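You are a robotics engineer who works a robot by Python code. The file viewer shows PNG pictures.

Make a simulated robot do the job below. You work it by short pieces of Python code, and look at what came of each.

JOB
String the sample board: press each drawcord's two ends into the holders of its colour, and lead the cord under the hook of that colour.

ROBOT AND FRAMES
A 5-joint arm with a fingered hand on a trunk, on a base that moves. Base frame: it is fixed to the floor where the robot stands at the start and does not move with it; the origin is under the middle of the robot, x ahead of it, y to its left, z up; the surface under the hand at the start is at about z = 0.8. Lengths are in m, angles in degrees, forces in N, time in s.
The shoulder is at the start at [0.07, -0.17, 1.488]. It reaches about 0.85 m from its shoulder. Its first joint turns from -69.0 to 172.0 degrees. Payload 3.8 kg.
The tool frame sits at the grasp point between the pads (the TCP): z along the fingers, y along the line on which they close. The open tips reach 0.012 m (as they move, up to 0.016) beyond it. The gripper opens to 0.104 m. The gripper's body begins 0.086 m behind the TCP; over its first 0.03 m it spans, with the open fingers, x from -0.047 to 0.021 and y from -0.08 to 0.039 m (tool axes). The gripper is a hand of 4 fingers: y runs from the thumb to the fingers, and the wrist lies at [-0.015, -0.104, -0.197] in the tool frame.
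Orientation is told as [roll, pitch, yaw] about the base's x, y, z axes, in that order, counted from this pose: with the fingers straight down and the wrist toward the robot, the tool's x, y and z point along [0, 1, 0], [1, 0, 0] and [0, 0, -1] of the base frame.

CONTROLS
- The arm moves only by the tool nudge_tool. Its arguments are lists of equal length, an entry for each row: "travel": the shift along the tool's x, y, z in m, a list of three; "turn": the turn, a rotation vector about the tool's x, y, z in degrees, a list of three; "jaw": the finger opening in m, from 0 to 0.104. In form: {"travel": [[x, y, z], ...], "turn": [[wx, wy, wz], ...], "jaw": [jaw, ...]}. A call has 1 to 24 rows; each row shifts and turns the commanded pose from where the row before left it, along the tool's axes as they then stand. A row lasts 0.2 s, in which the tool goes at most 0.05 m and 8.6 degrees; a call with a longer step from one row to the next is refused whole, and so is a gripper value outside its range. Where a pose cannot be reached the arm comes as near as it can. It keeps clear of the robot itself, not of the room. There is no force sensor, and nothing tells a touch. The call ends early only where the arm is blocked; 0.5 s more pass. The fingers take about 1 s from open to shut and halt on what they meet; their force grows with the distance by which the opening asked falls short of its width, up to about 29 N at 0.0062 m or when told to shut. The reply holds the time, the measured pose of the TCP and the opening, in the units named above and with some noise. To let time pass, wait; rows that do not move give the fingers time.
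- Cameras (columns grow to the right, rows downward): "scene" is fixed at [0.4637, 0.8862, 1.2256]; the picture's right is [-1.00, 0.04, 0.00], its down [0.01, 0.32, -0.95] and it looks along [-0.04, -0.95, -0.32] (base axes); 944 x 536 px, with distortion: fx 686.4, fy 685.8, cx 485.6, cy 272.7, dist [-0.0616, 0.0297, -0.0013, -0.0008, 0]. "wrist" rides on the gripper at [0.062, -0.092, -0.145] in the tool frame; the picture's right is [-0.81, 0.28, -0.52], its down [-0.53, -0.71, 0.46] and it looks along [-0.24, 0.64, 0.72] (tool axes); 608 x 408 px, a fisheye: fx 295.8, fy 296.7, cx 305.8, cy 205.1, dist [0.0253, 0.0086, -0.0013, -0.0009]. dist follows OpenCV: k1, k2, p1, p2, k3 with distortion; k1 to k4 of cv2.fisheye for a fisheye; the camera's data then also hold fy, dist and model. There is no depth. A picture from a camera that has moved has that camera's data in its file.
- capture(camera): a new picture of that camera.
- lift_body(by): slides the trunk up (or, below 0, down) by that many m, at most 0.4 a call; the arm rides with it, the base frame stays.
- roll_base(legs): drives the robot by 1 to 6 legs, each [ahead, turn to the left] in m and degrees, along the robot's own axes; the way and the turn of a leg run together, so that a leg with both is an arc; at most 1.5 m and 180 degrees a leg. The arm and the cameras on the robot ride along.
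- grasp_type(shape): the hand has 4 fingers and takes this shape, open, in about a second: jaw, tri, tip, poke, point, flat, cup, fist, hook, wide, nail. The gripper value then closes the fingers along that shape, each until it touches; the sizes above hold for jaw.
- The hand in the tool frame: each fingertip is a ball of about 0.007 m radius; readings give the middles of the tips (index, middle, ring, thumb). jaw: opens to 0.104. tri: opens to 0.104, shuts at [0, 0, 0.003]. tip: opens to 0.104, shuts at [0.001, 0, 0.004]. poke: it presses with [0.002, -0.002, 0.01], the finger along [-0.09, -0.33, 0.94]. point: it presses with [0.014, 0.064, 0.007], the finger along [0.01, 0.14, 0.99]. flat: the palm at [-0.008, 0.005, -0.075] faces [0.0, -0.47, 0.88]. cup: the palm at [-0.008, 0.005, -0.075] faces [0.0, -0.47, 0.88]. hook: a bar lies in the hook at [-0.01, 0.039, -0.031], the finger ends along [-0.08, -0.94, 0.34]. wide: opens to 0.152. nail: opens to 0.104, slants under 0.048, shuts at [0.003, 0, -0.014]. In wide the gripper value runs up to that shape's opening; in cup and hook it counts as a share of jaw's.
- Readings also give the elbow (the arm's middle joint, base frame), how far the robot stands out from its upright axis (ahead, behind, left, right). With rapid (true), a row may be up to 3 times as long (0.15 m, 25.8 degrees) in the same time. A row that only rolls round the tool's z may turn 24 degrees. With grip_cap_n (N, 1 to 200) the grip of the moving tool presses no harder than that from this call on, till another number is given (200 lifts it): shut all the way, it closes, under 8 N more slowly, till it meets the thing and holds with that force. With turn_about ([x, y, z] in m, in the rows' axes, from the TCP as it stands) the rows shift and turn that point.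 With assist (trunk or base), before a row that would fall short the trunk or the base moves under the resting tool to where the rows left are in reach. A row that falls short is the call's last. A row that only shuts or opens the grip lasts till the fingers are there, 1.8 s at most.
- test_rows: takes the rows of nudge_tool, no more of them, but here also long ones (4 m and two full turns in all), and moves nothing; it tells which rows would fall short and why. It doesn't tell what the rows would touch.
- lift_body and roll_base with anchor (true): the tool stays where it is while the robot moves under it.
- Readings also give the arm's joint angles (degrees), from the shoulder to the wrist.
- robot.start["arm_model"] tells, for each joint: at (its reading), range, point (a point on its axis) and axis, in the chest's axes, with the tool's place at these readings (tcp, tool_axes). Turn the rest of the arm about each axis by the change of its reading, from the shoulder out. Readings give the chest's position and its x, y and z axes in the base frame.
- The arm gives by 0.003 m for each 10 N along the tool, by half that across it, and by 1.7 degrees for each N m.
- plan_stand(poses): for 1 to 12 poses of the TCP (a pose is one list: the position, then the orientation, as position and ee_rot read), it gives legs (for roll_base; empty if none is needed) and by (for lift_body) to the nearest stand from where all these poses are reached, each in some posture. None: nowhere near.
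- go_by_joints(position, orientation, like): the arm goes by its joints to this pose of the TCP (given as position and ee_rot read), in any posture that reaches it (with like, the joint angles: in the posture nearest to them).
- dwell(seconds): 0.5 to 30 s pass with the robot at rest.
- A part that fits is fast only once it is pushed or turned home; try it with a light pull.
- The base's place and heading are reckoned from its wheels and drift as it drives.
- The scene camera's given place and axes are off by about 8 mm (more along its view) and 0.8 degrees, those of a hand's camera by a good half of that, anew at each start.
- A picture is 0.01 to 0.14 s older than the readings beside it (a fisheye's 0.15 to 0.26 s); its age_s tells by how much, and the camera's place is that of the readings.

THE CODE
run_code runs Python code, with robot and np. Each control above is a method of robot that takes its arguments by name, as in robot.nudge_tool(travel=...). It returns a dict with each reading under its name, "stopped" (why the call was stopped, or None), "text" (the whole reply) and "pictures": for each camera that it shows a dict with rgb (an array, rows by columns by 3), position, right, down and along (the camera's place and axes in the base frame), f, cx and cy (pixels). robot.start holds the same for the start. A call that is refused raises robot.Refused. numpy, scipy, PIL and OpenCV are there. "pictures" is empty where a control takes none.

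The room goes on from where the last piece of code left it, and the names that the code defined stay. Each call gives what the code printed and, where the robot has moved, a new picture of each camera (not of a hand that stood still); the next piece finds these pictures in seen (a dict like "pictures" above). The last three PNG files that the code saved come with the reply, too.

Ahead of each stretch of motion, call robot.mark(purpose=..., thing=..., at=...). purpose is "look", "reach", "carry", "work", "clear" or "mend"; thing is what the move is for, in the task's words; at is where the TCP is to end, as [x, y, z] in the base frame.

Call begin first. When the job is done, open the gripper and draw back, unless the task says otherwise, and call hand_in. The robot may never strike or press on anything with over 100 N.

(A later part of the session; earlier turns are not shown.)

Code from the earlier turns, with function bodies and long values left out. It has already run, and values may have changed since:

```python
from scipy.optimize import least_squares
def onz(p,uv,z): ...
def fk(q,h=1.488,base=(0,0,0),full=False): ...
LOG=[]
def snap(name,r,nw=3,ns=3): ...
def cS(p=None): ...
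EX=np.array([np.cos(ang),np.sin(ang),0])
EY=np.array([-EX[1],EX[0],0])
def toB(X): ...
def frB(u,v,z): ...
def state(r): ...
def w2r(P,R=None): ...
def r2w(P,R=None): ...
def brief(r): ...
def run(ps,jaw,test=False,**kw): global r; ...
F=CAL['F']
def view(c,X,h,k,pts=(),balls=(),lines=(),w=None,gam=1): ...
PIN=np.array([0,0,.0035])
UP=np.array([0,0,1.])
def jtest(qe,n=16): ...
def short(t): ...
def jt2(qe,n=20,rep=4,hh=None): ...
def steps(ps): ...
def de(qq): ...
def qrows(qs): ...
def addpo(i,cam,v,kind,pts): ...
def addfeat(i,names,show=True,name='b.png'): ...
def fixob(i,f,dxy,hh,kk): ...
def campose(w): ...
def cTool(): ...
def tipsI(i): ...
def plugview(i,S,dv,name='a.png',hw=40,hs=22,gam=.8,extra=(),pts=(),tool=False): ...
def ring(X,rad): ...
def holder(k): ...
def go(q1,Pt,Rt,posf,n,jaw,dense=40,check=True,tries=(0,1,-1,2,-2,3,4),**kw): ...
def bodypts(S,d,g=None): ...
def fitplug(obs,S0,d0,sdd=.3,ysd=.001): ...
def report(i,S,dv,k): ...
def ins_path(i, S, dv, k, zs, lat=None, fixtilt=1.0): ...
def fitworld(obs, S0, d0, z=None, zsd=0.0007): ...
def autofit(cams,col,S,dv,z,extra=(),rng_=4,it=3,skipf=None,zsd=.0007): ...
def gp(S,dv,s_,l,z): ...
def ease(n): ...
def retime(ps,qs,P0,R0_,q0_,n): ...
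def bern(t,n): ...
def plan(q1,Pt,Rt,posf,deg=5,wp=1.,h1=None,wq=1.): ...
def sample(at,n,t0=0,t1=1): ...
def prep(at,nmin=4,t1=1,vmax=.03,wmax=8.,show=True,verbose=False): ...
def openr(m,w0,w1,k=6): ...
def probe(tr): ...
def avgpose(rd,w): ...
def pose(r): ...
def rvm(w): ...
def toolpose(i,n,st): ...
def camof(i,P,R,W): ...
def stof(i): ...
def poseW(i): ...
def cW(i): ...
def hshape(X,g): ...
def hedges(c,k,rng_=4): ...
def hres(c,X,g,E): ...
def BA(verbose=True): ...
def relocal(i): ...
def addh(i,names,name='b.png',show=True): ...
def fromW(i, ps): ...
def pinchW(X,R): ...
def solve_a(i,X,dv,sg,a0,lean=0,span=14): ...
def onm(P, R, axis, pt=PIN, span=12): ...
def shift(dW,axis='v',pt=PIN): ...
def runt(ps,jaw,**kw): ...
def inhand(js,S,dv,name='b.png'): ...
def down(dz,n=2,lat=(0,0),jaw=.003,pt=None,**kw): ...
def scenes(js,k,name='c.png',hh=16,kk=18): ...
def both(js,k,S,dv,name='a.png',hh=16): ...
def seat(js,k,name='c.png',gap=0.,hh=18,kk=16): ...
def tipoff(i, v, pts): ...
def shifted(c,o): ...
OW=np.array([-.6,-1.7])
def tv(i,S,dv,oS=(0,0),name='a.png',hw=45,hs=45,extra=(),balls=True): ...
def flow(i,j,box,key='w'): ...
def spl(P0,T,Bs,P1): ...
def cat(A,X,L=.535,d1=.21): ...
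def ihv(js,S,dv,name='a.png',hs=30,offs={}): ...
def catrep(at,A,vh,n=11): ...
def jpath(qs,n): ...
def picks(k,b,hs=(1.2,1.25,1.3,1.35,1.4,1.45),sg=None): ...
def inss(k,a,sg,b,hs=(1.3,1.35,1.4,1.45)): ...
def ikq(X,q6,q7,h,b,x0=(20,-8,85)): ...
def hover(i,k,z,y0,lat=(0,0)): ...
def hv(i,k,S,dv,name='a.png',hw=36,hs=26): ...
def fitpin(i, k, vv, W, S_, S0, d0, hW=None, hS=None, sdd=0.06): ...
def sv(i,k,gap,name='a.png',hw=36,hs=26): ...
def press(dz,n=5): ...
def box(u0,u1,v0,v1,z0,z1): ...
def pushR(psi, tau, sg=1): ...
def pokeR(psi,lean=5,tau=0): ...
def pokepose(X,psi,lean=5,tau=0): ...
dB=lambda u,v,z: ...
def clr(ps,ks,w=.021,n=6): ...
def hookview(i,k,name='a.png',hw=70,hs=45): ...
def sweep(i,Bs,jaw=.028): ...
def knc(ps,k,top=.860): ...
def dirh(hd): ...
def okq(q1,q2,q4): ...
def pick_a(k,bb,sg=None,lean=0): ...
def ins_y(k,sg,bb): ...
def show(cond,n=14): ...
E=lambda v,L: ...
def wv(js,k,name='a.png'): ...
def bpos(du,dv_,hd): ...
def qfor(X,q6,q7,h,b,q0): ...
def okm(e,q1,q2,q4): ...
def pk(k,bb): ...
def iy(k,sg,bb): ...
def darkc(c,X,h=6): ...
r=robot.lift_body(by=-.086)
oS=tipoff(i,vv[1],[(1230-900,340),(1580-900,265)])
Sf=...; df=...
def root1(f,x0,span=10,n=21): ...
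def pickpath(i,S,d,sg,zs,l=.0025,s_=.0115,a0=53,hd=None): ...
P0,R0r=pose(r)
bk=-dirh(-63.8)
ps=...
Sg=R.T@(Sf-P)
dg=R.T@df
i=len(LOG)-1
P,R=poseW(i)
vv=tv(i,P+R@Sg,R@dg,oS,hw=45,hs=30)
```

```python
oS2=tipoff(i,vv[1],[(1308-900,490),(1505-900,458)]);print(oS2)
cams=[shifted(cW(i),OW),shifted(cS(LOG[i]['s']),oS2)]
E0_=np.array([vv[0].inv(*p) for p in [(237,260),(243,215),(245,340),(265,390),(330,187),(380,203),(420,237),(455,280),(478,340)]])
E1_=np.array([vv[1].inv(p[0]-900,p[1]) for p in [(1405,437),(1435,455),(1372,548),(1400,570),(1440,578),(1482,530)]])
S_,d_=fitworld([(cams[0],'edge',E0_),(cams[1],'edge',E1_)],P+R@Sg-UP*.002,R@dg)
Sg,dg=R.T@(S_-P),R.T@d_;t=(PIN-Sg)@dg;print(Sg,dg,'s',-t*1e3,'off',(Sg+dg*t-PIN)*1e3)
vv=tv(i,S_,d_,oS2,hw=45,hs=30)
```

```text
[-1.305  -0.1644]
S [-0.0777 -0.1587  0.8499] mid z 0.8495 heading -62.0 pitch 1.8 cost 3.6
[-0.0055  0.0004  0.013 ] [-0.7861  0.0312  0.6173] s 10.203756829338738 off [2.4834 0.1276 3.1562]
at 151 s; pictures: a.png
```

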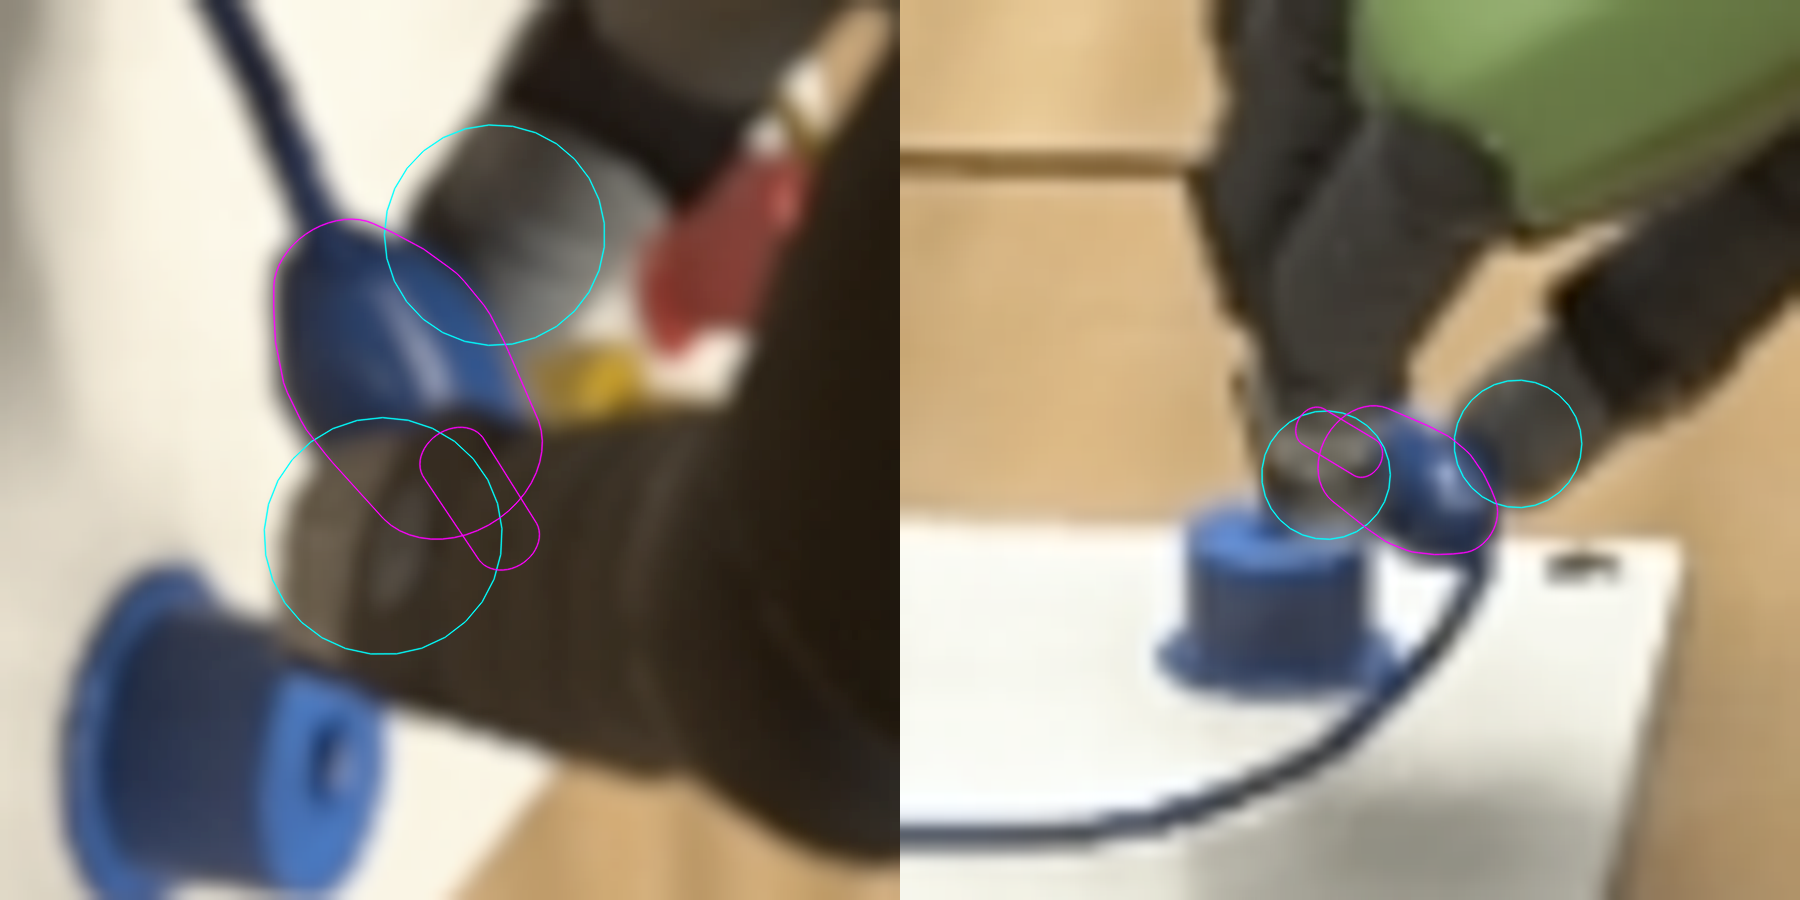

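```python
A=frB(0,.19,.856)
for v_,z_ in [(-.15,.96),(-.15,1.08),(-.15,1.15),(-.15,1.2),(-.19,1.1),(-.19,1.15),(-.23,1.05),(-.23,1.1),(-.26,1.0),(-.26,1.05),(-.28,1.0),(-.19,1.0),(-.19,.95)]:
    X=frB(-.065,v_,z_);print(v_,z_,[np.round(cat(A,X,L,d1),3).tolist() for L in (.52,.545) for d1 in (.175,.205)])
q,h,b=state(r)
for hh in (1.33,1.36,1.39):print(inss('bR',52,-1,b,hs=(hh,)))
# blue cord length as it lies now, from the scene picture
c=cS(LOG[75]['s']);v0=view(c,frB(0,0,.82),110,7,w=135)
pts=[(577,1108),(530,1030),(485,950),(450,870),(447,820),(475,750),(520,705),(600,665),(750,622),(900,580),(1050,562),(1170,553),(1270,570),(1350,582),(1410,572),(1442,540)]
Q=np.array([onz(c,v0.inv(*p),.818) for p in pts]);print(toB(Q).round(3),np.linalg.norm(np.diff(Q,axis=0),axis=1).sum())
```

```text
-0.15 0.96 [[0.361, 0.737], [0.361, 0.748], [0.361, 0.721], [0.361, 0.732]]
-0.15 1.08 [[0.412, 0.812], [0.412, 0.832], [0.412, 0.794], [0.412, 0.812]]
-0.15 1.15 [[0.454, 0.869], [0.454, 0.893], [0.454, 0.845], [0.454, 0.869]]
-0.15 1.2 [[0.488, 0.925], [0.488, 0.955], [0.488, 0.891], [0.488, 0.92]]
-0.19 1.1 [[0.456, 0.845], [0.456, 0.861], [0.456, 0.823], [0.456, 0.837]]
-0.19 1.15 [[0.485, 0.892], [0.485, 0.912], [0.485, 0.862], [0.485, 0.881]]
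-0.23 1.05 [[0.467, 0.833], [0.467, 0.842], [0.467, 0.81], [0.467, 0.818]]
-0.23 1.1 [[0.49, 0.875], [0.49, 0.888], [0.49, 0.846], [0.49, 0.857]]
-0.26 1.0 [[0.477, 0.823], [0.477, 0.828], [0.477, 0.799], [0.477, 0.803]]
-0.26 1.05 [[0.494, 0.86], [0.494, 0.869], [0.494, 0.831], [0.494, 0.838]]
-0.28 1.0 [[0.496, 0.844], [0.496, 0.849], [0.496, 0.815], [0.496, 0.818]]
-0.19 1.0 [[0.412, 0.777], [0.412, 0.785], [0.412, 0.759], [0.412, 0.767]]
-0.19 0.95 [[0.397, 0.749], [0.397, 0.754], [0.397, 0.732], [0.397, 0.736]]
h1.33 y81[-30  57  59  32]
h1.36 y75[-27  52  56  29]
h1.39 y70[-22  47  51  27]
[[ 0.039  0.149  0.818]
 [ 0.056  0.12   0.818]
 [ 0.075  0.087  0.818]
 [ 0.093  0.052  0.818]
 [ 0.1    0.029  0.818]
 [ 0.105 -0.007  0.818]
 [ 0.102 -0.032  0.818]
 [ 0.091 -0.057  0.818]
 [ 0.064 -0.085  0.818]
 [ 0.035 -0.114  0.818]
 [ 0.002 -0.129  0.818]
 [-0.025 -0.138  0.818]
 [-0.05  -0.129  0.818]
 [-0.069 -0.123  0.818]
 [-0.083 -0.131  0.818]
 [-0.088 -0.152  0.818]] 0.4529347579598272
at 151 s; pictures: none, as the robot has not moved
```

```python
r=robot.lift_body(by=.11);brief(r)
snap('up f bR',r,3,3);i=len(LOG)-1
q,h,b=state(r);P0,R0r=pose(r)
y,Pt,Rt,q1=hover(i,'bR',.010,75);print(y,q1,q)
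for q6,q7 in [(-60,60),(-40,70),(-20,80),(0,90),(-40,50)]:
    qa=qfor(w2r(frB(-.065,-.18,1.165)),q6,q7,h,b,q);Pa,Ra=fk(qa,h,b);print(qa.round(),toB(r2w(Pa)).round(3),'pin dir',np.round([(Ra@dg)@EX,(Ra@dg)@EY,(Ra@dg)[2]],2),'z',np.round([Ra[:,2]@EX,Ra[:,2]@EY,Ra[2,2]],2))
P,R=poseW(i);vv=tv(i,P+R@Sg,R@dg,oS2,hw=45,hs=30);print(r['fingertips'])
```

```text
t 152.5 stopped None P [ 0.4051 -0.1723  0.9661] B [-0.0852 -0.1496  0.9661] e [-40.1, -0.1, 26.1] w 0.0046 q [-30.9  66.4 119.2 -71.3  42. ] h 1.3549
79.46389337286205 [-30.0269  55.7668  58.6412  29.8461 122.7499] [-30.9  66.4 119.2 -71.3  42. ]
[-34.  96. 113. -60.  60.] [ 0.026 -0.109  1.087] pin dir [ 0.72 -0.66  0.21] z [ 0.64 -0.44 -0.63]
[-34.  96. 104. -40.  70.] [ 0.049 -0.091  1.067] pin dir [ 0.78 -0.63 -0.01] z [ 0.58 -0.24 -0.78]
[-34.  95.  95. -20.  80.] [ 0.061 -0.081  1.056] pin dir [ 0.8  -0.55 -0.25] z [ 0.47 -0.04 -0.88]
[-34.  95.  85.   0.  90.] [ 0.062 -0.081  1.056] pin dir [ 0.76 -0.44 -0.47] z [ 0.31  0.15 -0.94]
[-34.  95. 105. -40.  50.] [ 0.047 -0.093  1.069] pin dir [ 0.87 -0.45  0.2 ] z [ 0.69 -0.33 -0.65]
[[0.0011, 0.0112, 0.0054], [-0.0081, -0.0029, -0.0584], [-0.0252, -0.0049, -0.0657], [-0.0002, -0.0117, 0.003]]
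at 153 s; pictures: scene, wrist, a.png
```

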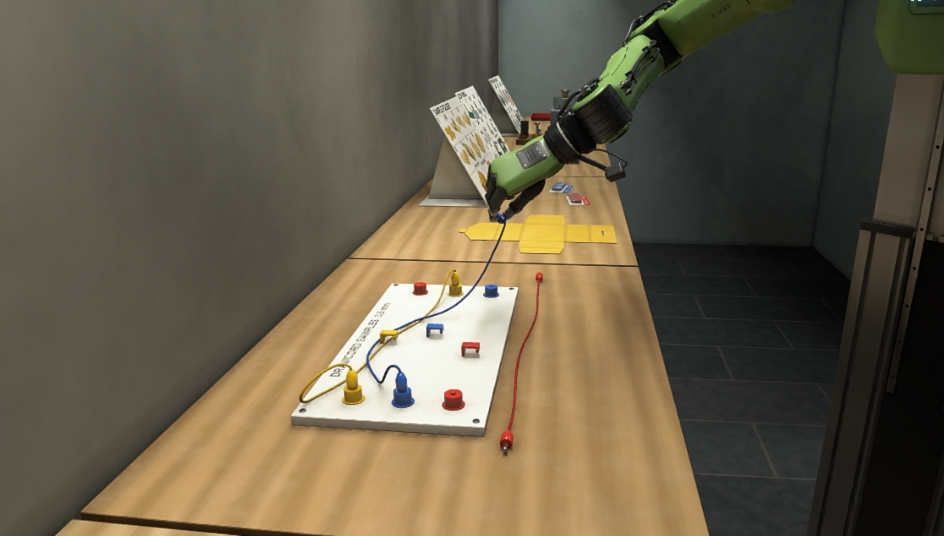

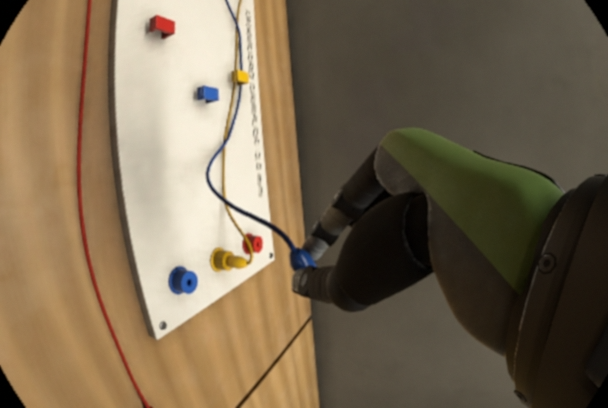

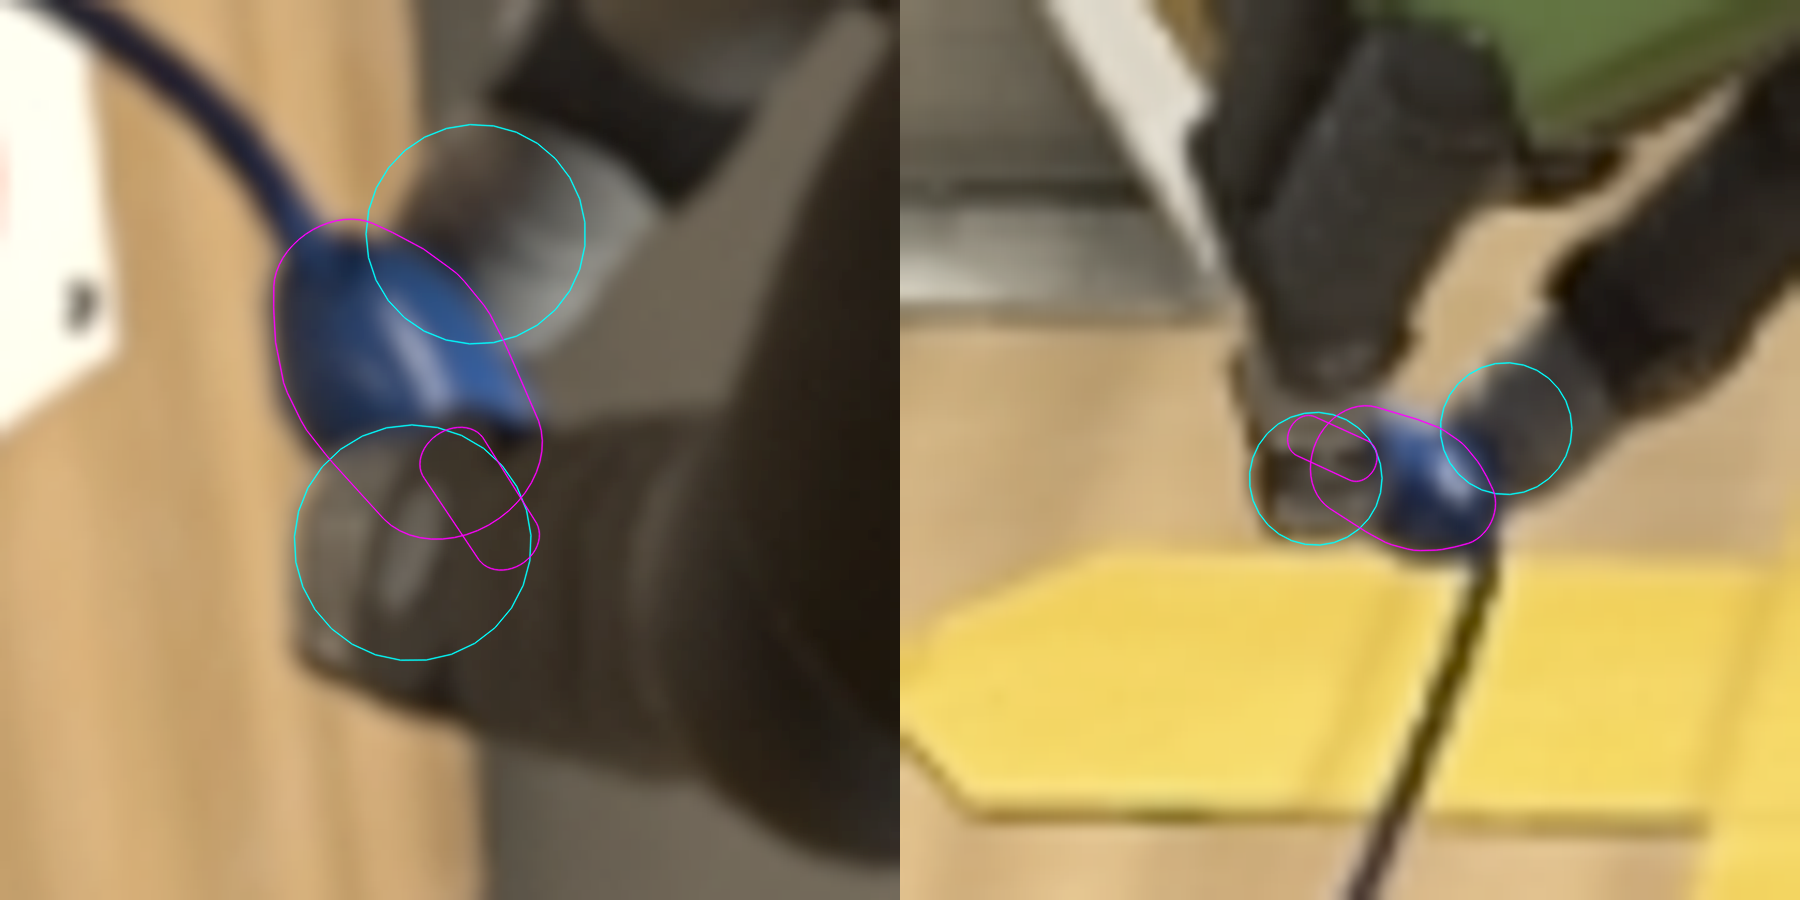

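```python
def apex(X,h,b,qref,w=(1,1.5,1,1,1)):
    def f(x):
        P,R=fk(x,h,b);return np.r_[(P+R@(Sg-dg*.022)-X)*2e3,(x-qref)*.1*np.array(w),np.clip(x[1]-78,0,None),np.clip(x[2]-135,0,None)]
    s=least_squares(f,qref);return s.x,np.linalg.norm(s.fun[:3])/2
for hh in (h,1.42,1.48):
  for v_,z_ in [(-.12,1.21),(-.17,1.165),(-.21,1.115),(-.25,1.06)]:
    qa,e=apex(w2r(frB(-.06,v_,z_)),hh,b,(q+q1)/2);Pa,Ra=fk(qa,hh,b)
    print(round(hh,2),v_,z_,qa.round(),round(e,1),'pin dir',np.round([(Ra@dg)@EX,(Ra@dg)@EY,(Ra@dg)[2]],2),'z',np.round([Ra[:,2]@EX,Ra[:,2]@EY,Ra[2,2]],2))
for hh in (1.39,1.42,1.45):print(inss('bR',52,-1,b,hs=(hh,)))
```

```text
1.35 -0.12 1.21 [  -5.   78.  136. -115.   64.] 0.1 pin dir [ 0.13 -0.99 -0.08] z [ 0.5  -0.5  -0.71]
1.35 -0.17 1.165 [ -13.   78.  130. -117.   65.] 0.1 pin dir [-0.01 -1.    0.04] z [ 0.35 -0.65 -0.67]
1.35 -0.21 1.115 [ -22.   78.  124. -114.   65.] 0.1 pin dir [-0.05 -0.98  0.17] z [ 0.26 -0.74 -0.62]
1.35 -0.25 1.06 [ -31.   78.  118. -106.   66.] 0.1 pin dir [-0.01 -0.97  0.26] z [ 0.21 -0.79 -0.57]
1.42 -0.12 1.21 [ -16.   78.  133. -105.   67.] 0.1 pin dir [ 0.22 -0.97 -0.04] z [ 0.47 -0.5  -0.73]
1.42 -0.17 1.165 [ -23.   78.  127. -105.   67.] 0.1 pin dir [ 0.13 -0.99  0.08] z [ 0.36 -0.63 -0.69]
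1.42 -0.21 1.115 [-31.  78. 121. -99.  68.] 0.1 pin dir [ 0.12 -0.98  0.15] z [ 0.29 -0.69 -0.66]
1.42 -0.25 1.06 [-38.  77. 113. -89.  70.] 0.1 pin dir [ 0.15 -0.97  0.17] z [ 0.24 -0.71 -0.66]
1.48 -0.12 1.21 [-24.  78. 129. -93.  69.] 0.1 pin dir [ 0.32 -0.95 -0.05] z [ 0.44 -0.46 -0.77]
1.48 -0.17 1.165 [-31.  78. 123. -91.  69.] 0.1 pin dir [ 0.26 -0.97  0.04] z [ 0.36 -0.57 -0.74]
1.48 -0.21 1.115 [-37.  77. 116. -83.  71.] 0.1 pin dir [ 0.25 -0.97  0.05] z [ 0.29 -0.6  -0.74]
1.48 -0.25 1.06 [-42.  75. 107. -70.  73.] 0.1 pin dir [ 0.27 -0.96  0.  ] z [ 0.24 -0.58 -0.78]
h1.39 y70[-22  47  52  27]
h1.42 y66[-17  42  44  27]
h1.45 y62[-9 38 32 31]
at 153 s; pictures: none, as the robot has not moved
```

```python
def apex(X,h,b,qref,w=(1,1.5,1,1,1),m2=86):
    def f(x):
        P,R=fk(x,h,b);return np.r_[(P+R@(Sg-dg*.022)-X)*2e3,(x-qref)*.1*np.array(w),np.clip(x[1]-m2,0,None),np.clip(x[2]-135,0,None),np.clip(-107-x[3],0,None)]
    s=least_squares(f,qref);return s.x,np.linalg.norm(s.fun[:3])/2
for u_,v_,z_ in [(-.06,-.17,1.165),(-.06,-.19,1.145),(-.06,-.21,1.125),(-.06,-.225,1.105),(-.06,-.25,1.07)]:
    X=frB(u_,v_,z_);qa,e=apex(w2r(X),h,b,(q+q1)/2);Pa,Ra=fk(qa,h,b)
    print(v_,z_,qa.round(),round(e,1),'pin dir',np.round([(Ra@dg)@EX,(Ra@dg)@EY,(Ra@dg)[2]],2),np.round(cat(A,X,.535,.175),3))
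qa,e=apex(w2r(frB(-.06,-.205,1.127)),h,b,(q+q1)/2);Pa,Ra=fk(qa,h,b)
at=plan(qa,Pa,Ra,lambda t:P0+(Pa-P0)*t,deg=4,wp=.2);catrep(at,A,.018,7)
ps=prep(at,nmin=10,vmax=.025)
```

```text
-0.17 1.165 [ -22.   86.  132. -108.   39.] 0.2 pin dir [ 0.35 -0.79  0.5 ] [0.478 0.876]
-0.19 1.145 [ -26.   86.  129. -108.   41.] 0.2 pin dir [ 0.32 -0.79  0.52] [0.481 0.868]
-0.21 1.125 [ -30.   86.  126. -108.   46.] 0.1 pin dir [ 0.27 -0.81  0.51] [0.486 0.863]
-0.225 1.105 [ -31.   85.  124. -108.   53.] 0.1 pin dir [ 0.19 -0.87  0.45] [0.488 0.856]
-0.25 1.07 [ -32.   80.  119. -107.   66.] 0.1 pin dir [-0.   -0.96  0.29] [0.493 0.847]
0.0 [-0.091 -0.142  0.959] [-31.  66. 119. -71.  42.] [0.359 0.727] u@hook -0.047
0.17 [-0.086 -0.152  0.987] [-31.  70. 122. -78.  43.] [0.376 0.746] u@hook -0.043
0.33 [-0.081 -0.163  1.014] [-31.  73. 124. -85.  43.] [0.395 0.765] u@hook -0.039
0.5 [-0.076 -0.173  1.042] [-30.  77. 126. -91.  44.] [0.415 0.786] u@hook -0.036
0.67 [-0.07  -0.184  1.07 ] [-30.  80. 127. -97.  45.] [0.437 0.808] u@hook -0.032
0.83 [-0.065 -0.194  1.099] [ -30.   83.  127. -103.   46.] [0.459 0.832] u@hook -0.029
1.0 [-0.06  -0.205  1.127] [ -29.   86.  127. -108.   46.] [0.483 0.861] u@hook -0.026
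rows 10 (np.float64(0.0247), np.float64(4.6)) q range [ -31.   67.  120. -108.   42.] [-29.  86. 127. -73.  46.]
max u [-0.059 -0.024 -0.026 -0.091 -0.028 -0.051 -0.092 -0.199 -0.229 -0.034] 
min z [1.032 0.993 0.97  0.971 0.995 1.052 1.071 1.041 1.131 1.012]
at 153 s; pictures: scene, wrist
```

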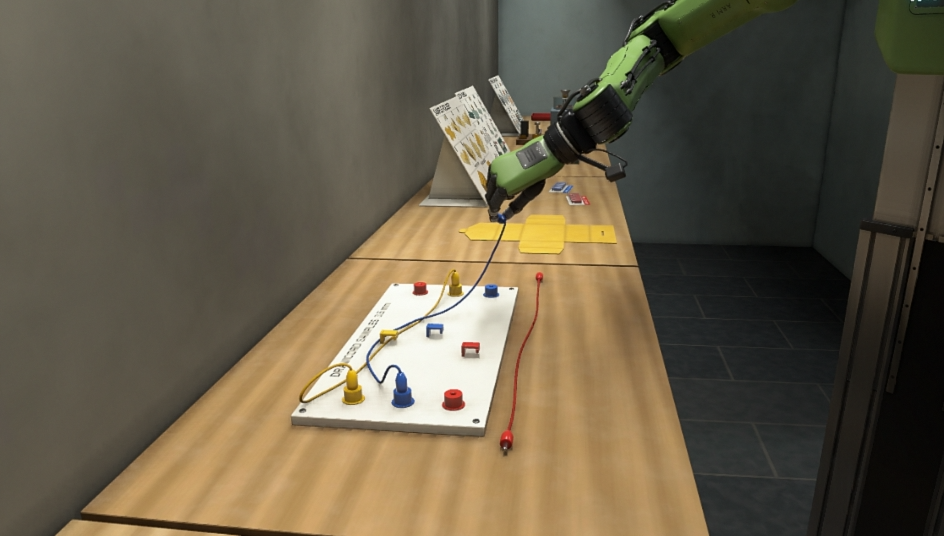

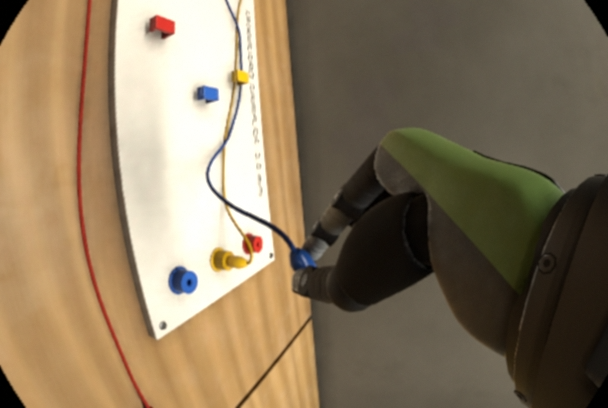

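```python
off=P0-(P0+R0r@(Sg-dg*.022))
posf=spl(P0,[.55],[(-0.045,-0.165,1.065)],Pa)
at=plan(qa,Pa,Ra,posf,deg=4,wp=.5);catrep(at,A,.018,7)
ps=prep(at,nmin=6,t1=.62,vmax=.025)
runt(ps,0.)
snap('rise f bR',r,1,4);i=len(LOG)-1
view(cS(LOG[i]['s']),frB(0,0,.90),130,6,w=130).save('a.png');print(r['fingertips'])
```

```text
0.0 [-0.091 -0.142  0.959] [-31.  66. 119. -71.  42.] [0.359 0.727] u@hook -0.047
0.17 [-0.073 -0.144  0.989] [-29.  70. 120. -75.  43.] [0.366 0.743] u@hook -0.038
0.33 [-0.059 -0.147  1.019] [-28.  74. 121. -80.  44.] [0.379 0.761] u@hook -0.03
0.5 [-0.051 -0.155  1.048] [-27.  77. 123. -85.  45.] [0.398 0.78 ] u@hook -0.025
0.67 [-0.048 -0.168  1.075] [-27.  80. 124. -92.  46.] [0.422 0.802] u@hook -0.023
0.83 [-0.051 -0.185  1.101] [-28.  83. 126. -99.  46.] [0.451 0.828] u@hook -0.024
1.0 [-0.06  -0.205  1.127] [ -29.   86.  127. -108.   46.] [0.483 0.861] u@hook -0.026
rows 8 (np.float64(0.0228), np.float64(3.38)) q range [-31.  67. 119. -90.  42.] [-27.  79. 124. -72.  45.]
max u [-0.055 -0.016 -0.013 -0.074 -0.016 -0.037 -0.075 -0.203 -0.22  -0.017] 
min z [1.032 0.992 0.97  0.969 0.995 1.051 1.071 1.041 1.13  1.012]
t 154.6 stopped None P [ 0.4416 -0.1986  1.0778] B [-0.0449 -0.1695  1.0778] e [-55.1, -5.6, 19.1] w 0.0046 q [-26.4  78.4 123.6 -90.2  44.4] h 1.355
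["joints allow a turn about the tool's z of: [0.0, 0.0]"]
  err mm [0.5 0.9 0.8] deg [ 0.06  0.03 -0.17]
[[0.0011, 0.0112, 0.0054], [-0.0081, -0.0029, -0.0584], [-0.0252, -0.0049, -0.0657], [-0.0002, -0.0117, 0.003]]
at 155 s; pictures: scene, wrist, a.png
```

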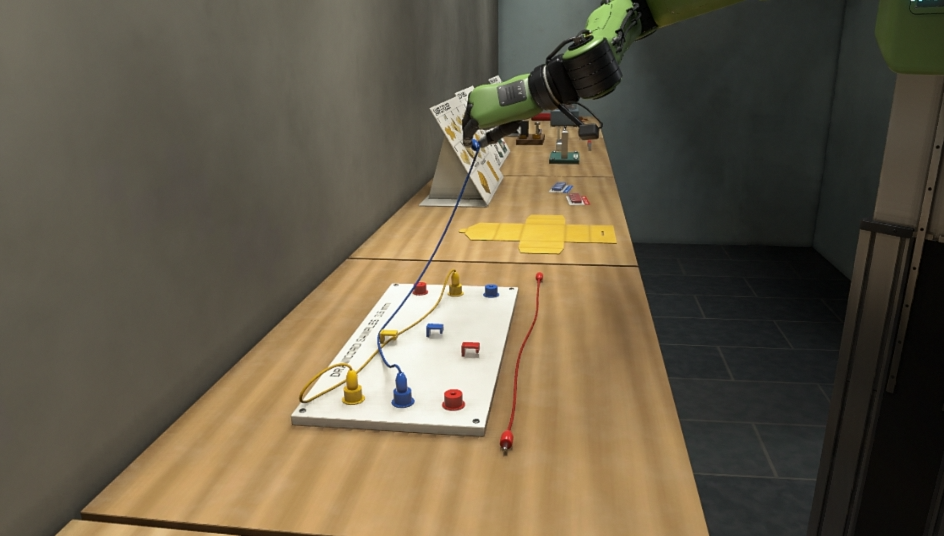

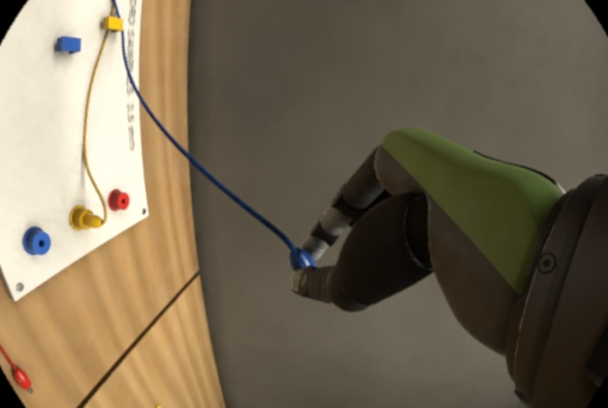

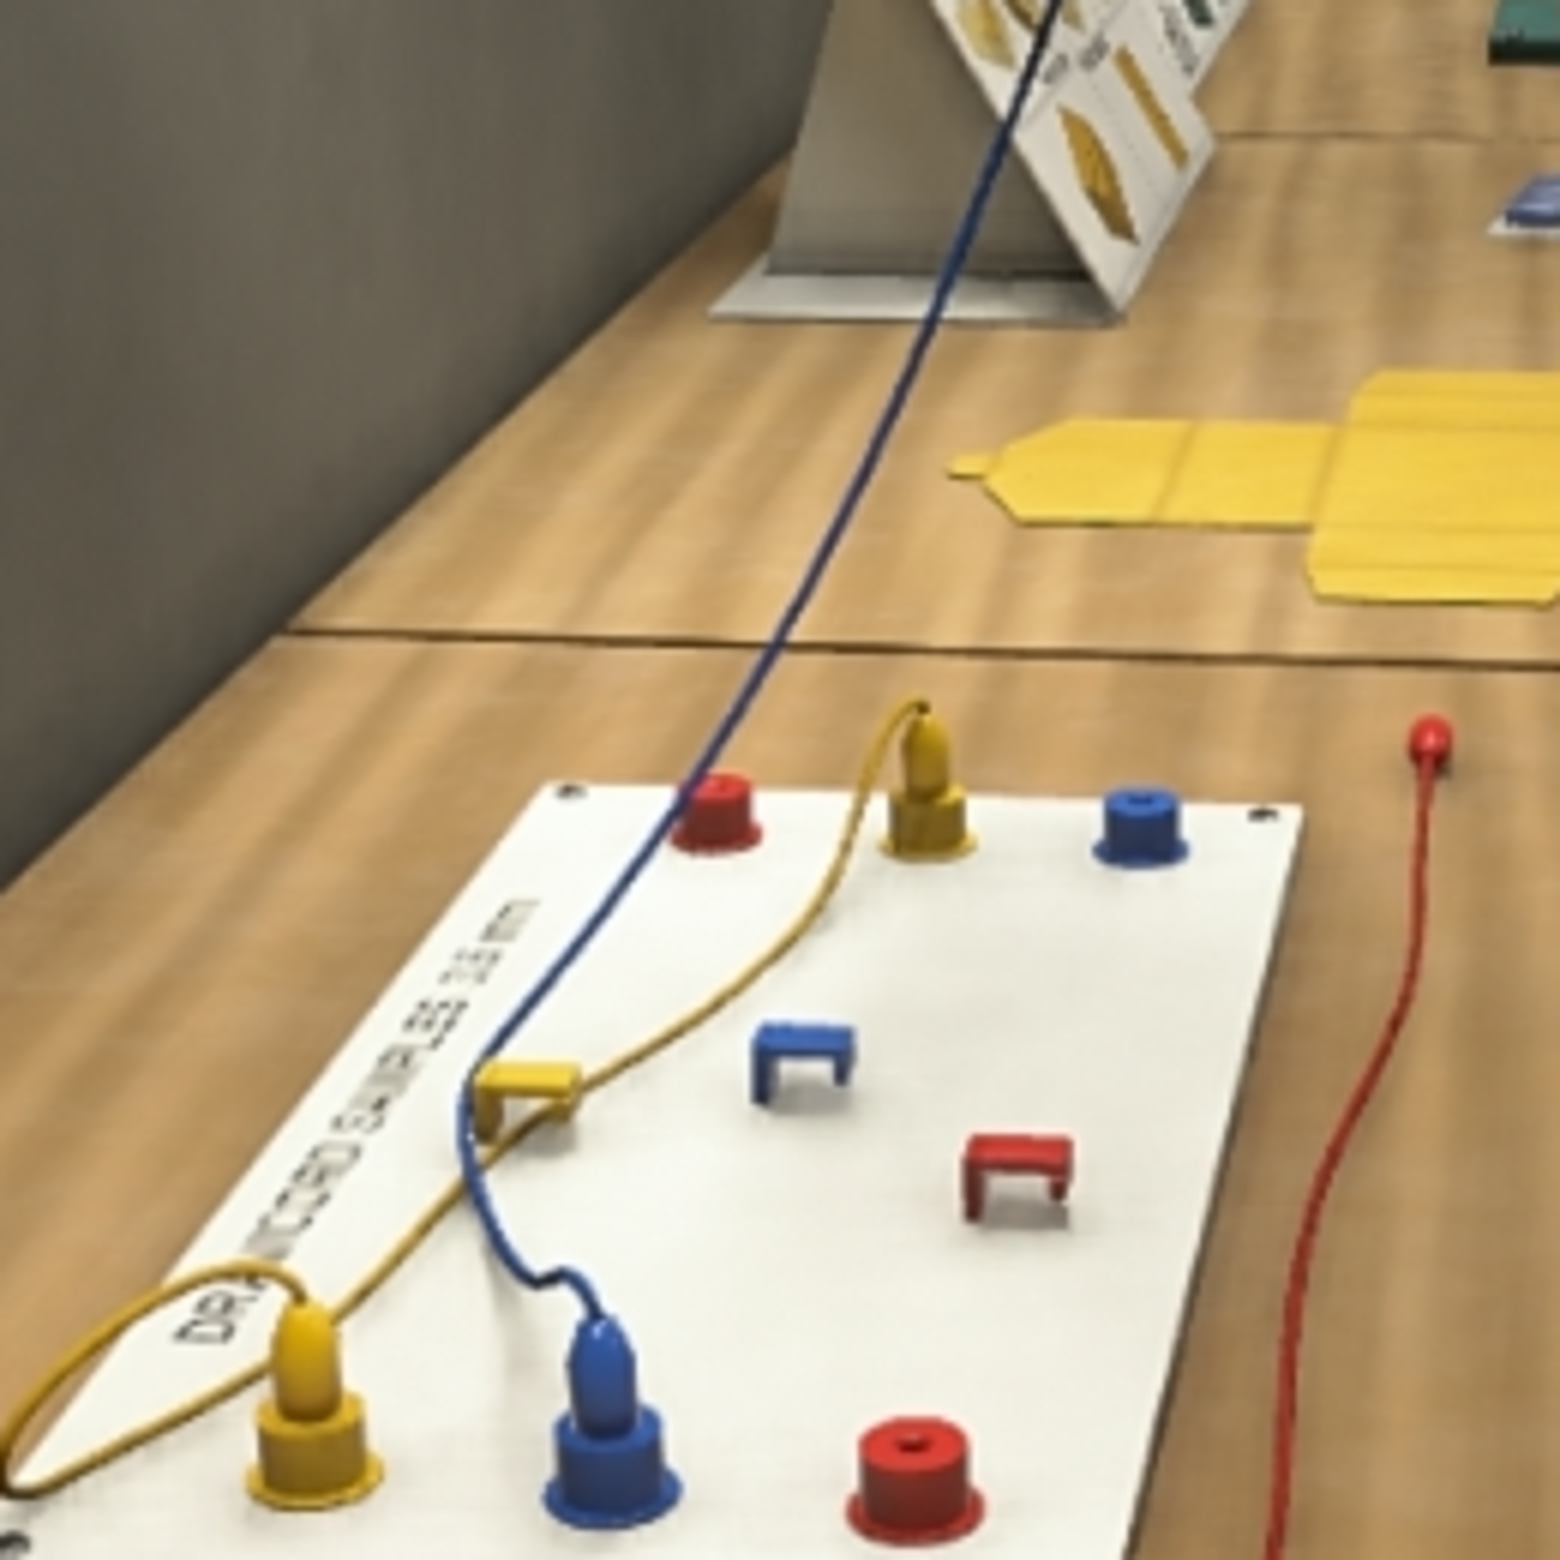

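```python
q,h,b=state(r);P0,R0r=pose(r)
posf=spl(P0,[.5],[(-0.040,-0.182,1.11)],Pa)
at=plan(qa,Pa,Ra,posf,deg=3,wp=.5);catrep(at,A,.018,5)
ps=prep(at,nmin=4,t1=.5,vmax=.012)
runt(ps+ps[-1:],0.)
snap('rise2 f bR',r,1,4);i=len(LOG)-1
view(cS(LOG[i]['s']),frB(0,0,.90),130,5,w=130).save('a.png');print(r['fingertips'])
```

```text
0.0 [-0.048 -0.163  1.068] [-26.  78. 124. -90.  44.] [0.415 0.796] u@hook -0.023
0.25 [-0.042 -0.168  1.085] [-26.  80. 124. -93.  45.] [0.427 0.808] u@hook -0.02
0.5 [-0.042 -0.176  1.1  ] [-26.  82. 125. -96.  46.] [0.442 0.823] u@hook -0.02
0.75 [-0.048 -0.189  1.114] [ -27.   84.  126. -102.   46.] [0.461 0.839] u@hook -0.022
1.0 [-0.06  -0.205  1.127] [ -29.   86.  127. -108.   46.] [0.483 0.861] u@hook -0.026
rows 5 (np.float64(0.0108), np.float64(1.97)) q range [-26.  79. 124. -96.  45.] [-26.  82. 125. -91.  46.]
max u [-0.048 -0.009 -0.007 -0.069 -0.011 -0.033 -0.073 -0.193 -0.217 -0.013] 
min z [1.127 1.1   1.084 1.076 1.106 1.157 1.171 1.103 1.194 1.126]
t 156.5 stopped None P [ 0.4431 -0.2124  1.1097] B [-0.0412 -0.1829  1.1097] e [-60.5, -7.6, 16.5] w 0.0046 q [-27.   82.9 124.7 -96.6  46.5] h 1.355
["joints allow a turn about the tool's z of: [0.0, 0.0]"]
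  err mm [-0.6 -0.4 -0.3] deg [-0.16 -0.1   0.05]
[[0.0011, 0.0112, 0.0054], [-0.0081, -0.0029, -0.0584], [-0.0252, -0.0049, -0.0657], [0.001, -0.012, 0.0024]]
at 159 s; pictures: scene, wrist, a.png
```

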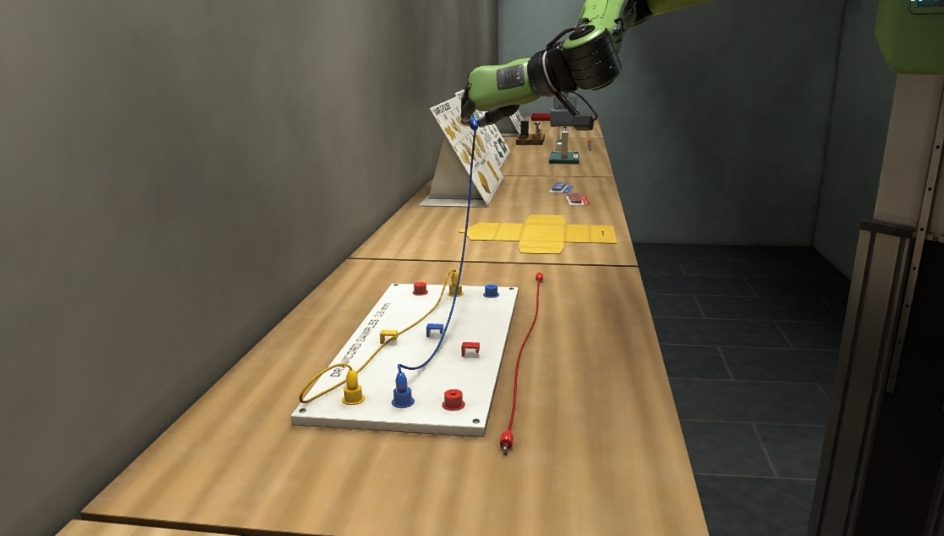

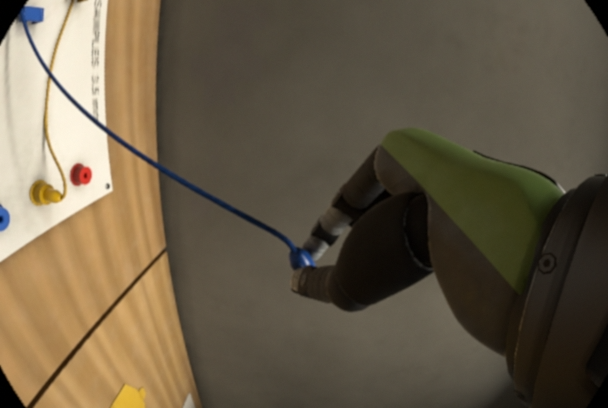

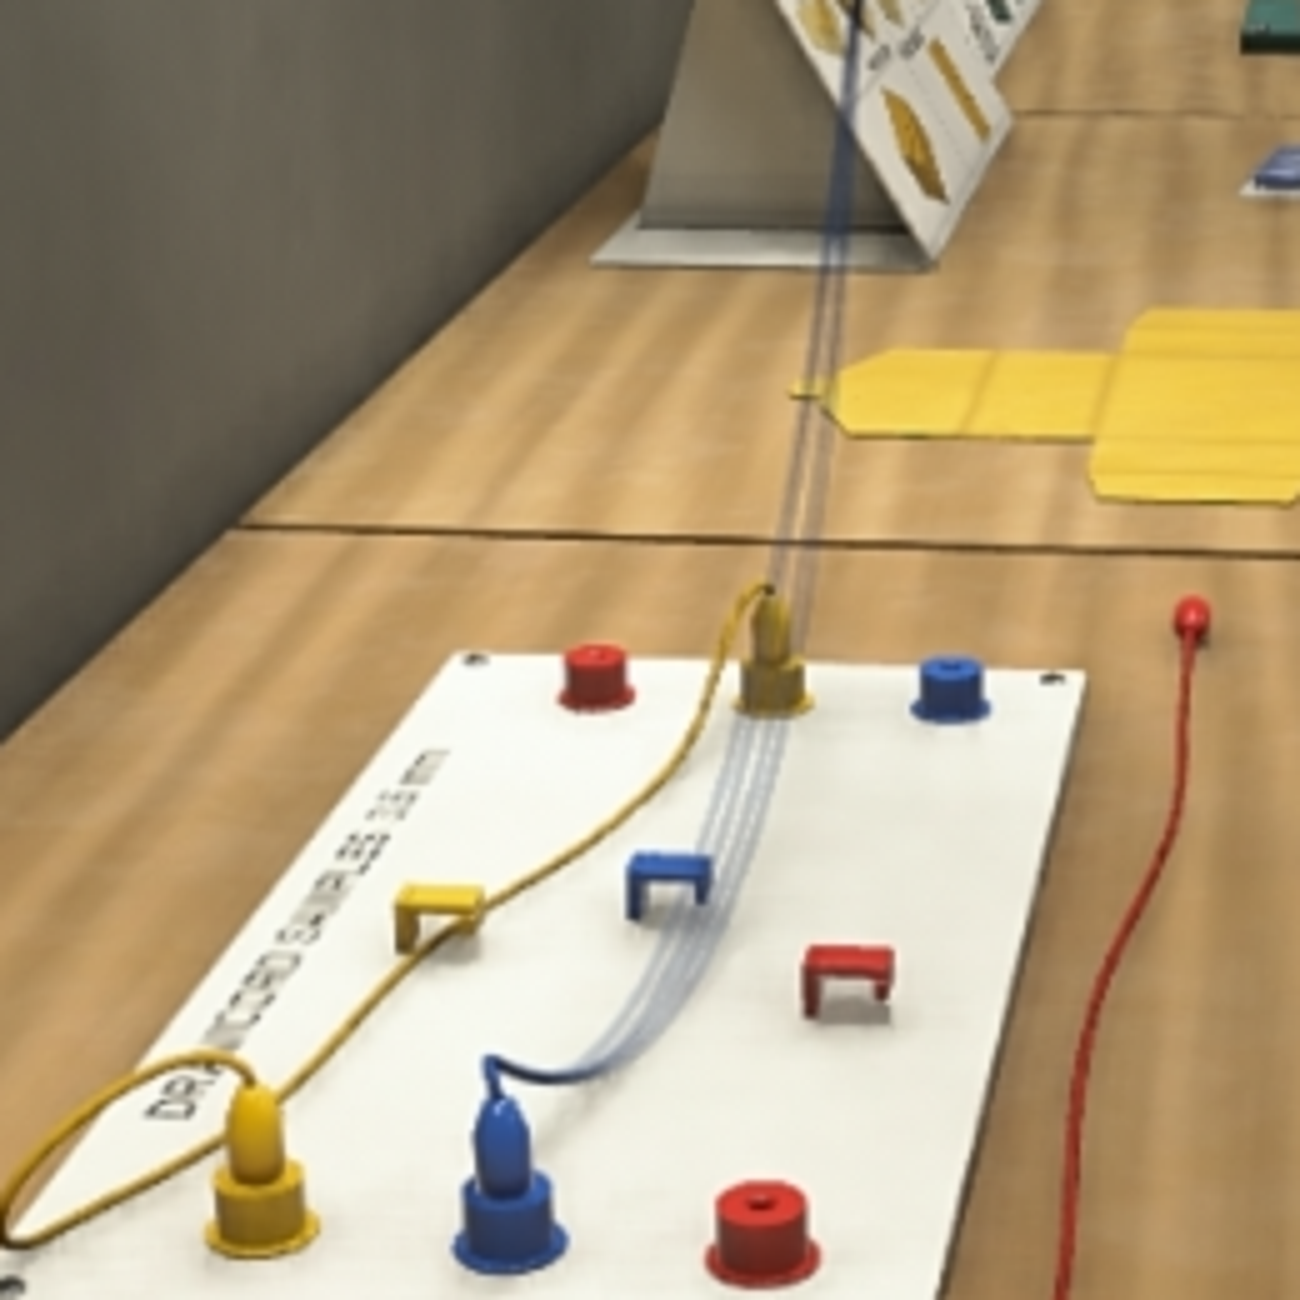

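```python
q,h,b=state(r);P0,R0r=pose(r)
y,Pt,Rt,q1=hover(i,'bR',.010,79);print(y,q1)
posf=spl(P0,[.17,.36,.62,.85],[(-0.075,-0.192,1.075),(-0.075,-0.185,1.015),(-0.012,-0.150,0.950),(-0.050,-0.180,0.903)],Pt)
at=plan(q1,Pt,Rt,posf,deg=8,wq=.7);catrep(at,A,-.012,15)
ps=prep(at,nmin=16,vmax=.028);knc(ps,'yR')
print(len(ps))
```

```text
79.10083129138488 [-30.1712  55.7666  58.8724  29.4356 122.9399]
0.0 [-0.043 -0.177  1.1  ] [-27.  83. 125. -97.  46.] [0.443 0.839] u@hook -0.024
0.07 [-0.058 -0.182  1.088] [-33.  86. 127. -97.  50.] [0.442 0.833] u@hook -0.032
0.14 [-0.074 -0.186  1.071] [-39.  88. 128. -97.  53.] [0.44  0.823] u@hook -0.04
0.21 [-0.085 -0.188  1.051] [-44.  90. 128. -94.  57.] [0.434 0.81 ] u@hook -0.046
0.29 [-0.087 -0.186  1.029] [-47.  92. 127. -89.  61.] [0.423 0.794] u@hook -0.047
0.36 [-0.078 -0.178  1.007] [-50.  94. 123. -81.  66.] [0.406 0.776] u@hook -0.043
0.43 [-0.061 -0.167  0.987] [-50.  95. 118. -69.  72.] [0.385 0.759] u@hook -0.035
0.5 [-0.042 -0.154  0.97 ] [-50.  95. 111. -56.  78.] [0.365 0.744] u@hook -0.024
0.57 [-0.026 -0.145  0.955] [-49.  94. 104. -41.  84.] [0.35  0.733] u@hook -0.016
0.64 [-0.02  -0.142  0.943] [-48.  91.  97. -25.  90.] [0.344 0.725] u@hook -0.012
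0.71 [-0.026 -0.147  0.931] [-47.  87.  89. -10.  97.] [0.346 0.718] u@hook -0.015
0.79 [-0.039 -0.158  0.919] [-45.  81.  82.   3. 103.] [0.356 0.714] u@hook -0.023
0.86 [-0.054 -0.171  0.907] [-42.  73.  75.  14. 110.] [0.369 0.711] u@hook -0.03
0.93 [-0.063 -0.182  0.892] [-37.  64.  68.  23. 116.] [0.38  0.707] u@hook -0.034
1.0 [-0.062 -0.19   0.874] [-30.  56.  59.  29. 123.] [0.386 0.7  ] u@hook -0.033
rows 24 (np.float64(0.0249), np.float64(7.72)) q range [-50.  56.  59. -97.  48.] [-29.  95. 128.  29. 123.]
max u [-0.004  0.018  0.015 -0.042  0.021  0.024 -0.005 -0.144 -0.121  0.029] 
min z [0.925 0.886 0.861 0.863 0.866 0.875 0.883 1.005 0.977 0.849]
yR [233. 225. 212. 192. 170. 150. 133. 119. 109.  97.  87.  79.  71.  64.  59.  53.  45.  38.  34.  30.  25.  21.  19.  18.]
24
at 159 s; pictures: scene, wrist
```

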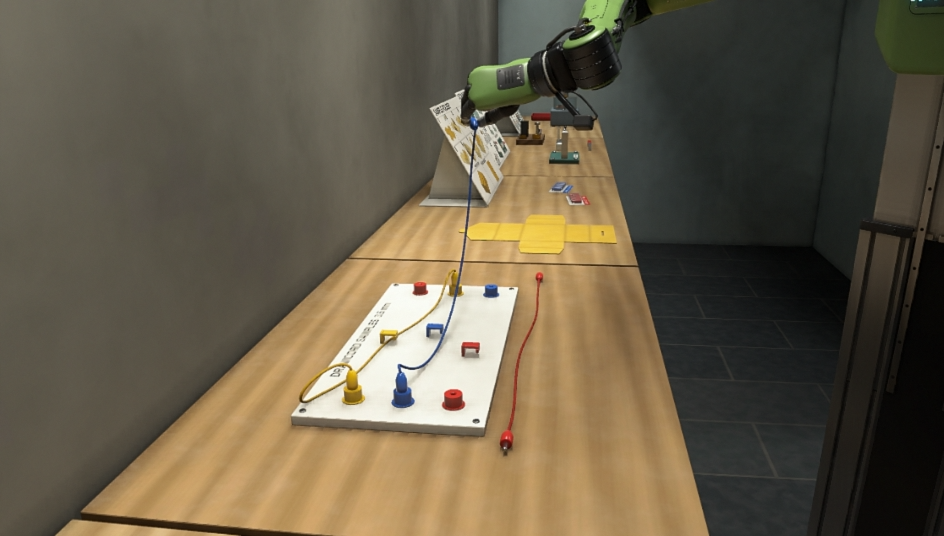

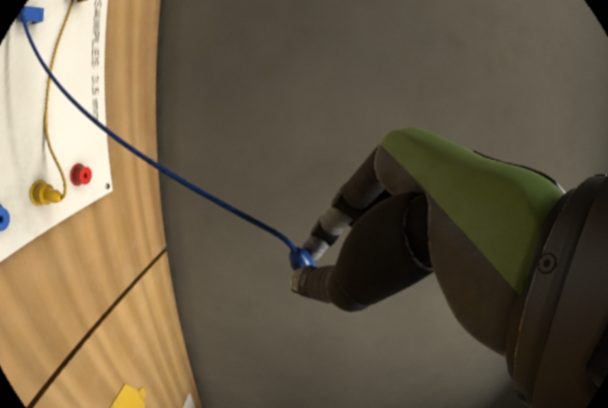

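```python
ps=prep(at,nmin=7,t1=.36,vmax=.022)
runt(ps,0.)
snap('land f bR',r,1,3);i=len(LOG)-1
view(cS(LOG[i]['s']),frB(0,0,.87),110,6,w=130).save('a.png');print(r['fingertips'])
```

```text
rows 9 (np.float64(0.019), np.float64(3.1)) q range [-50.  84. 123. -97.  47.] [-29.  94. 128. -80.  66.]
max u [-0.053 -0.014 -0.012 -0.075 -0.016 -0.039 -0.079 -0.198 -0.223 -0.019] 
min z [1.061 1.03  1.014 1.014 1.036 1.09  1.107 1.054 1.147 1.057]
t 161.5 stopped None P [ 0.4109 -0.2086  1.0161] B [-0.0735 -0.1845  1.0161] e [-52.7, 0.4, 26.0] w 0.0047 q [-48.5  92.4 123.1 -80.4  64.9] h 1.355
["joints allow a turn about the tool's z of: [0.0, 0.0]"]
  err mm [-0.6 -0.3  0.6] deg [ 0.06  0.08 -0.25]
[[0.0011, 0.0112, 0.0054], [-0.0081, -0.0029, -0.0584], [-0.0252, -0.0049, -0.0657], [0.001, -0.012, 0.0024]]
at 162 s; pictures: scene, wrist, a.png
```

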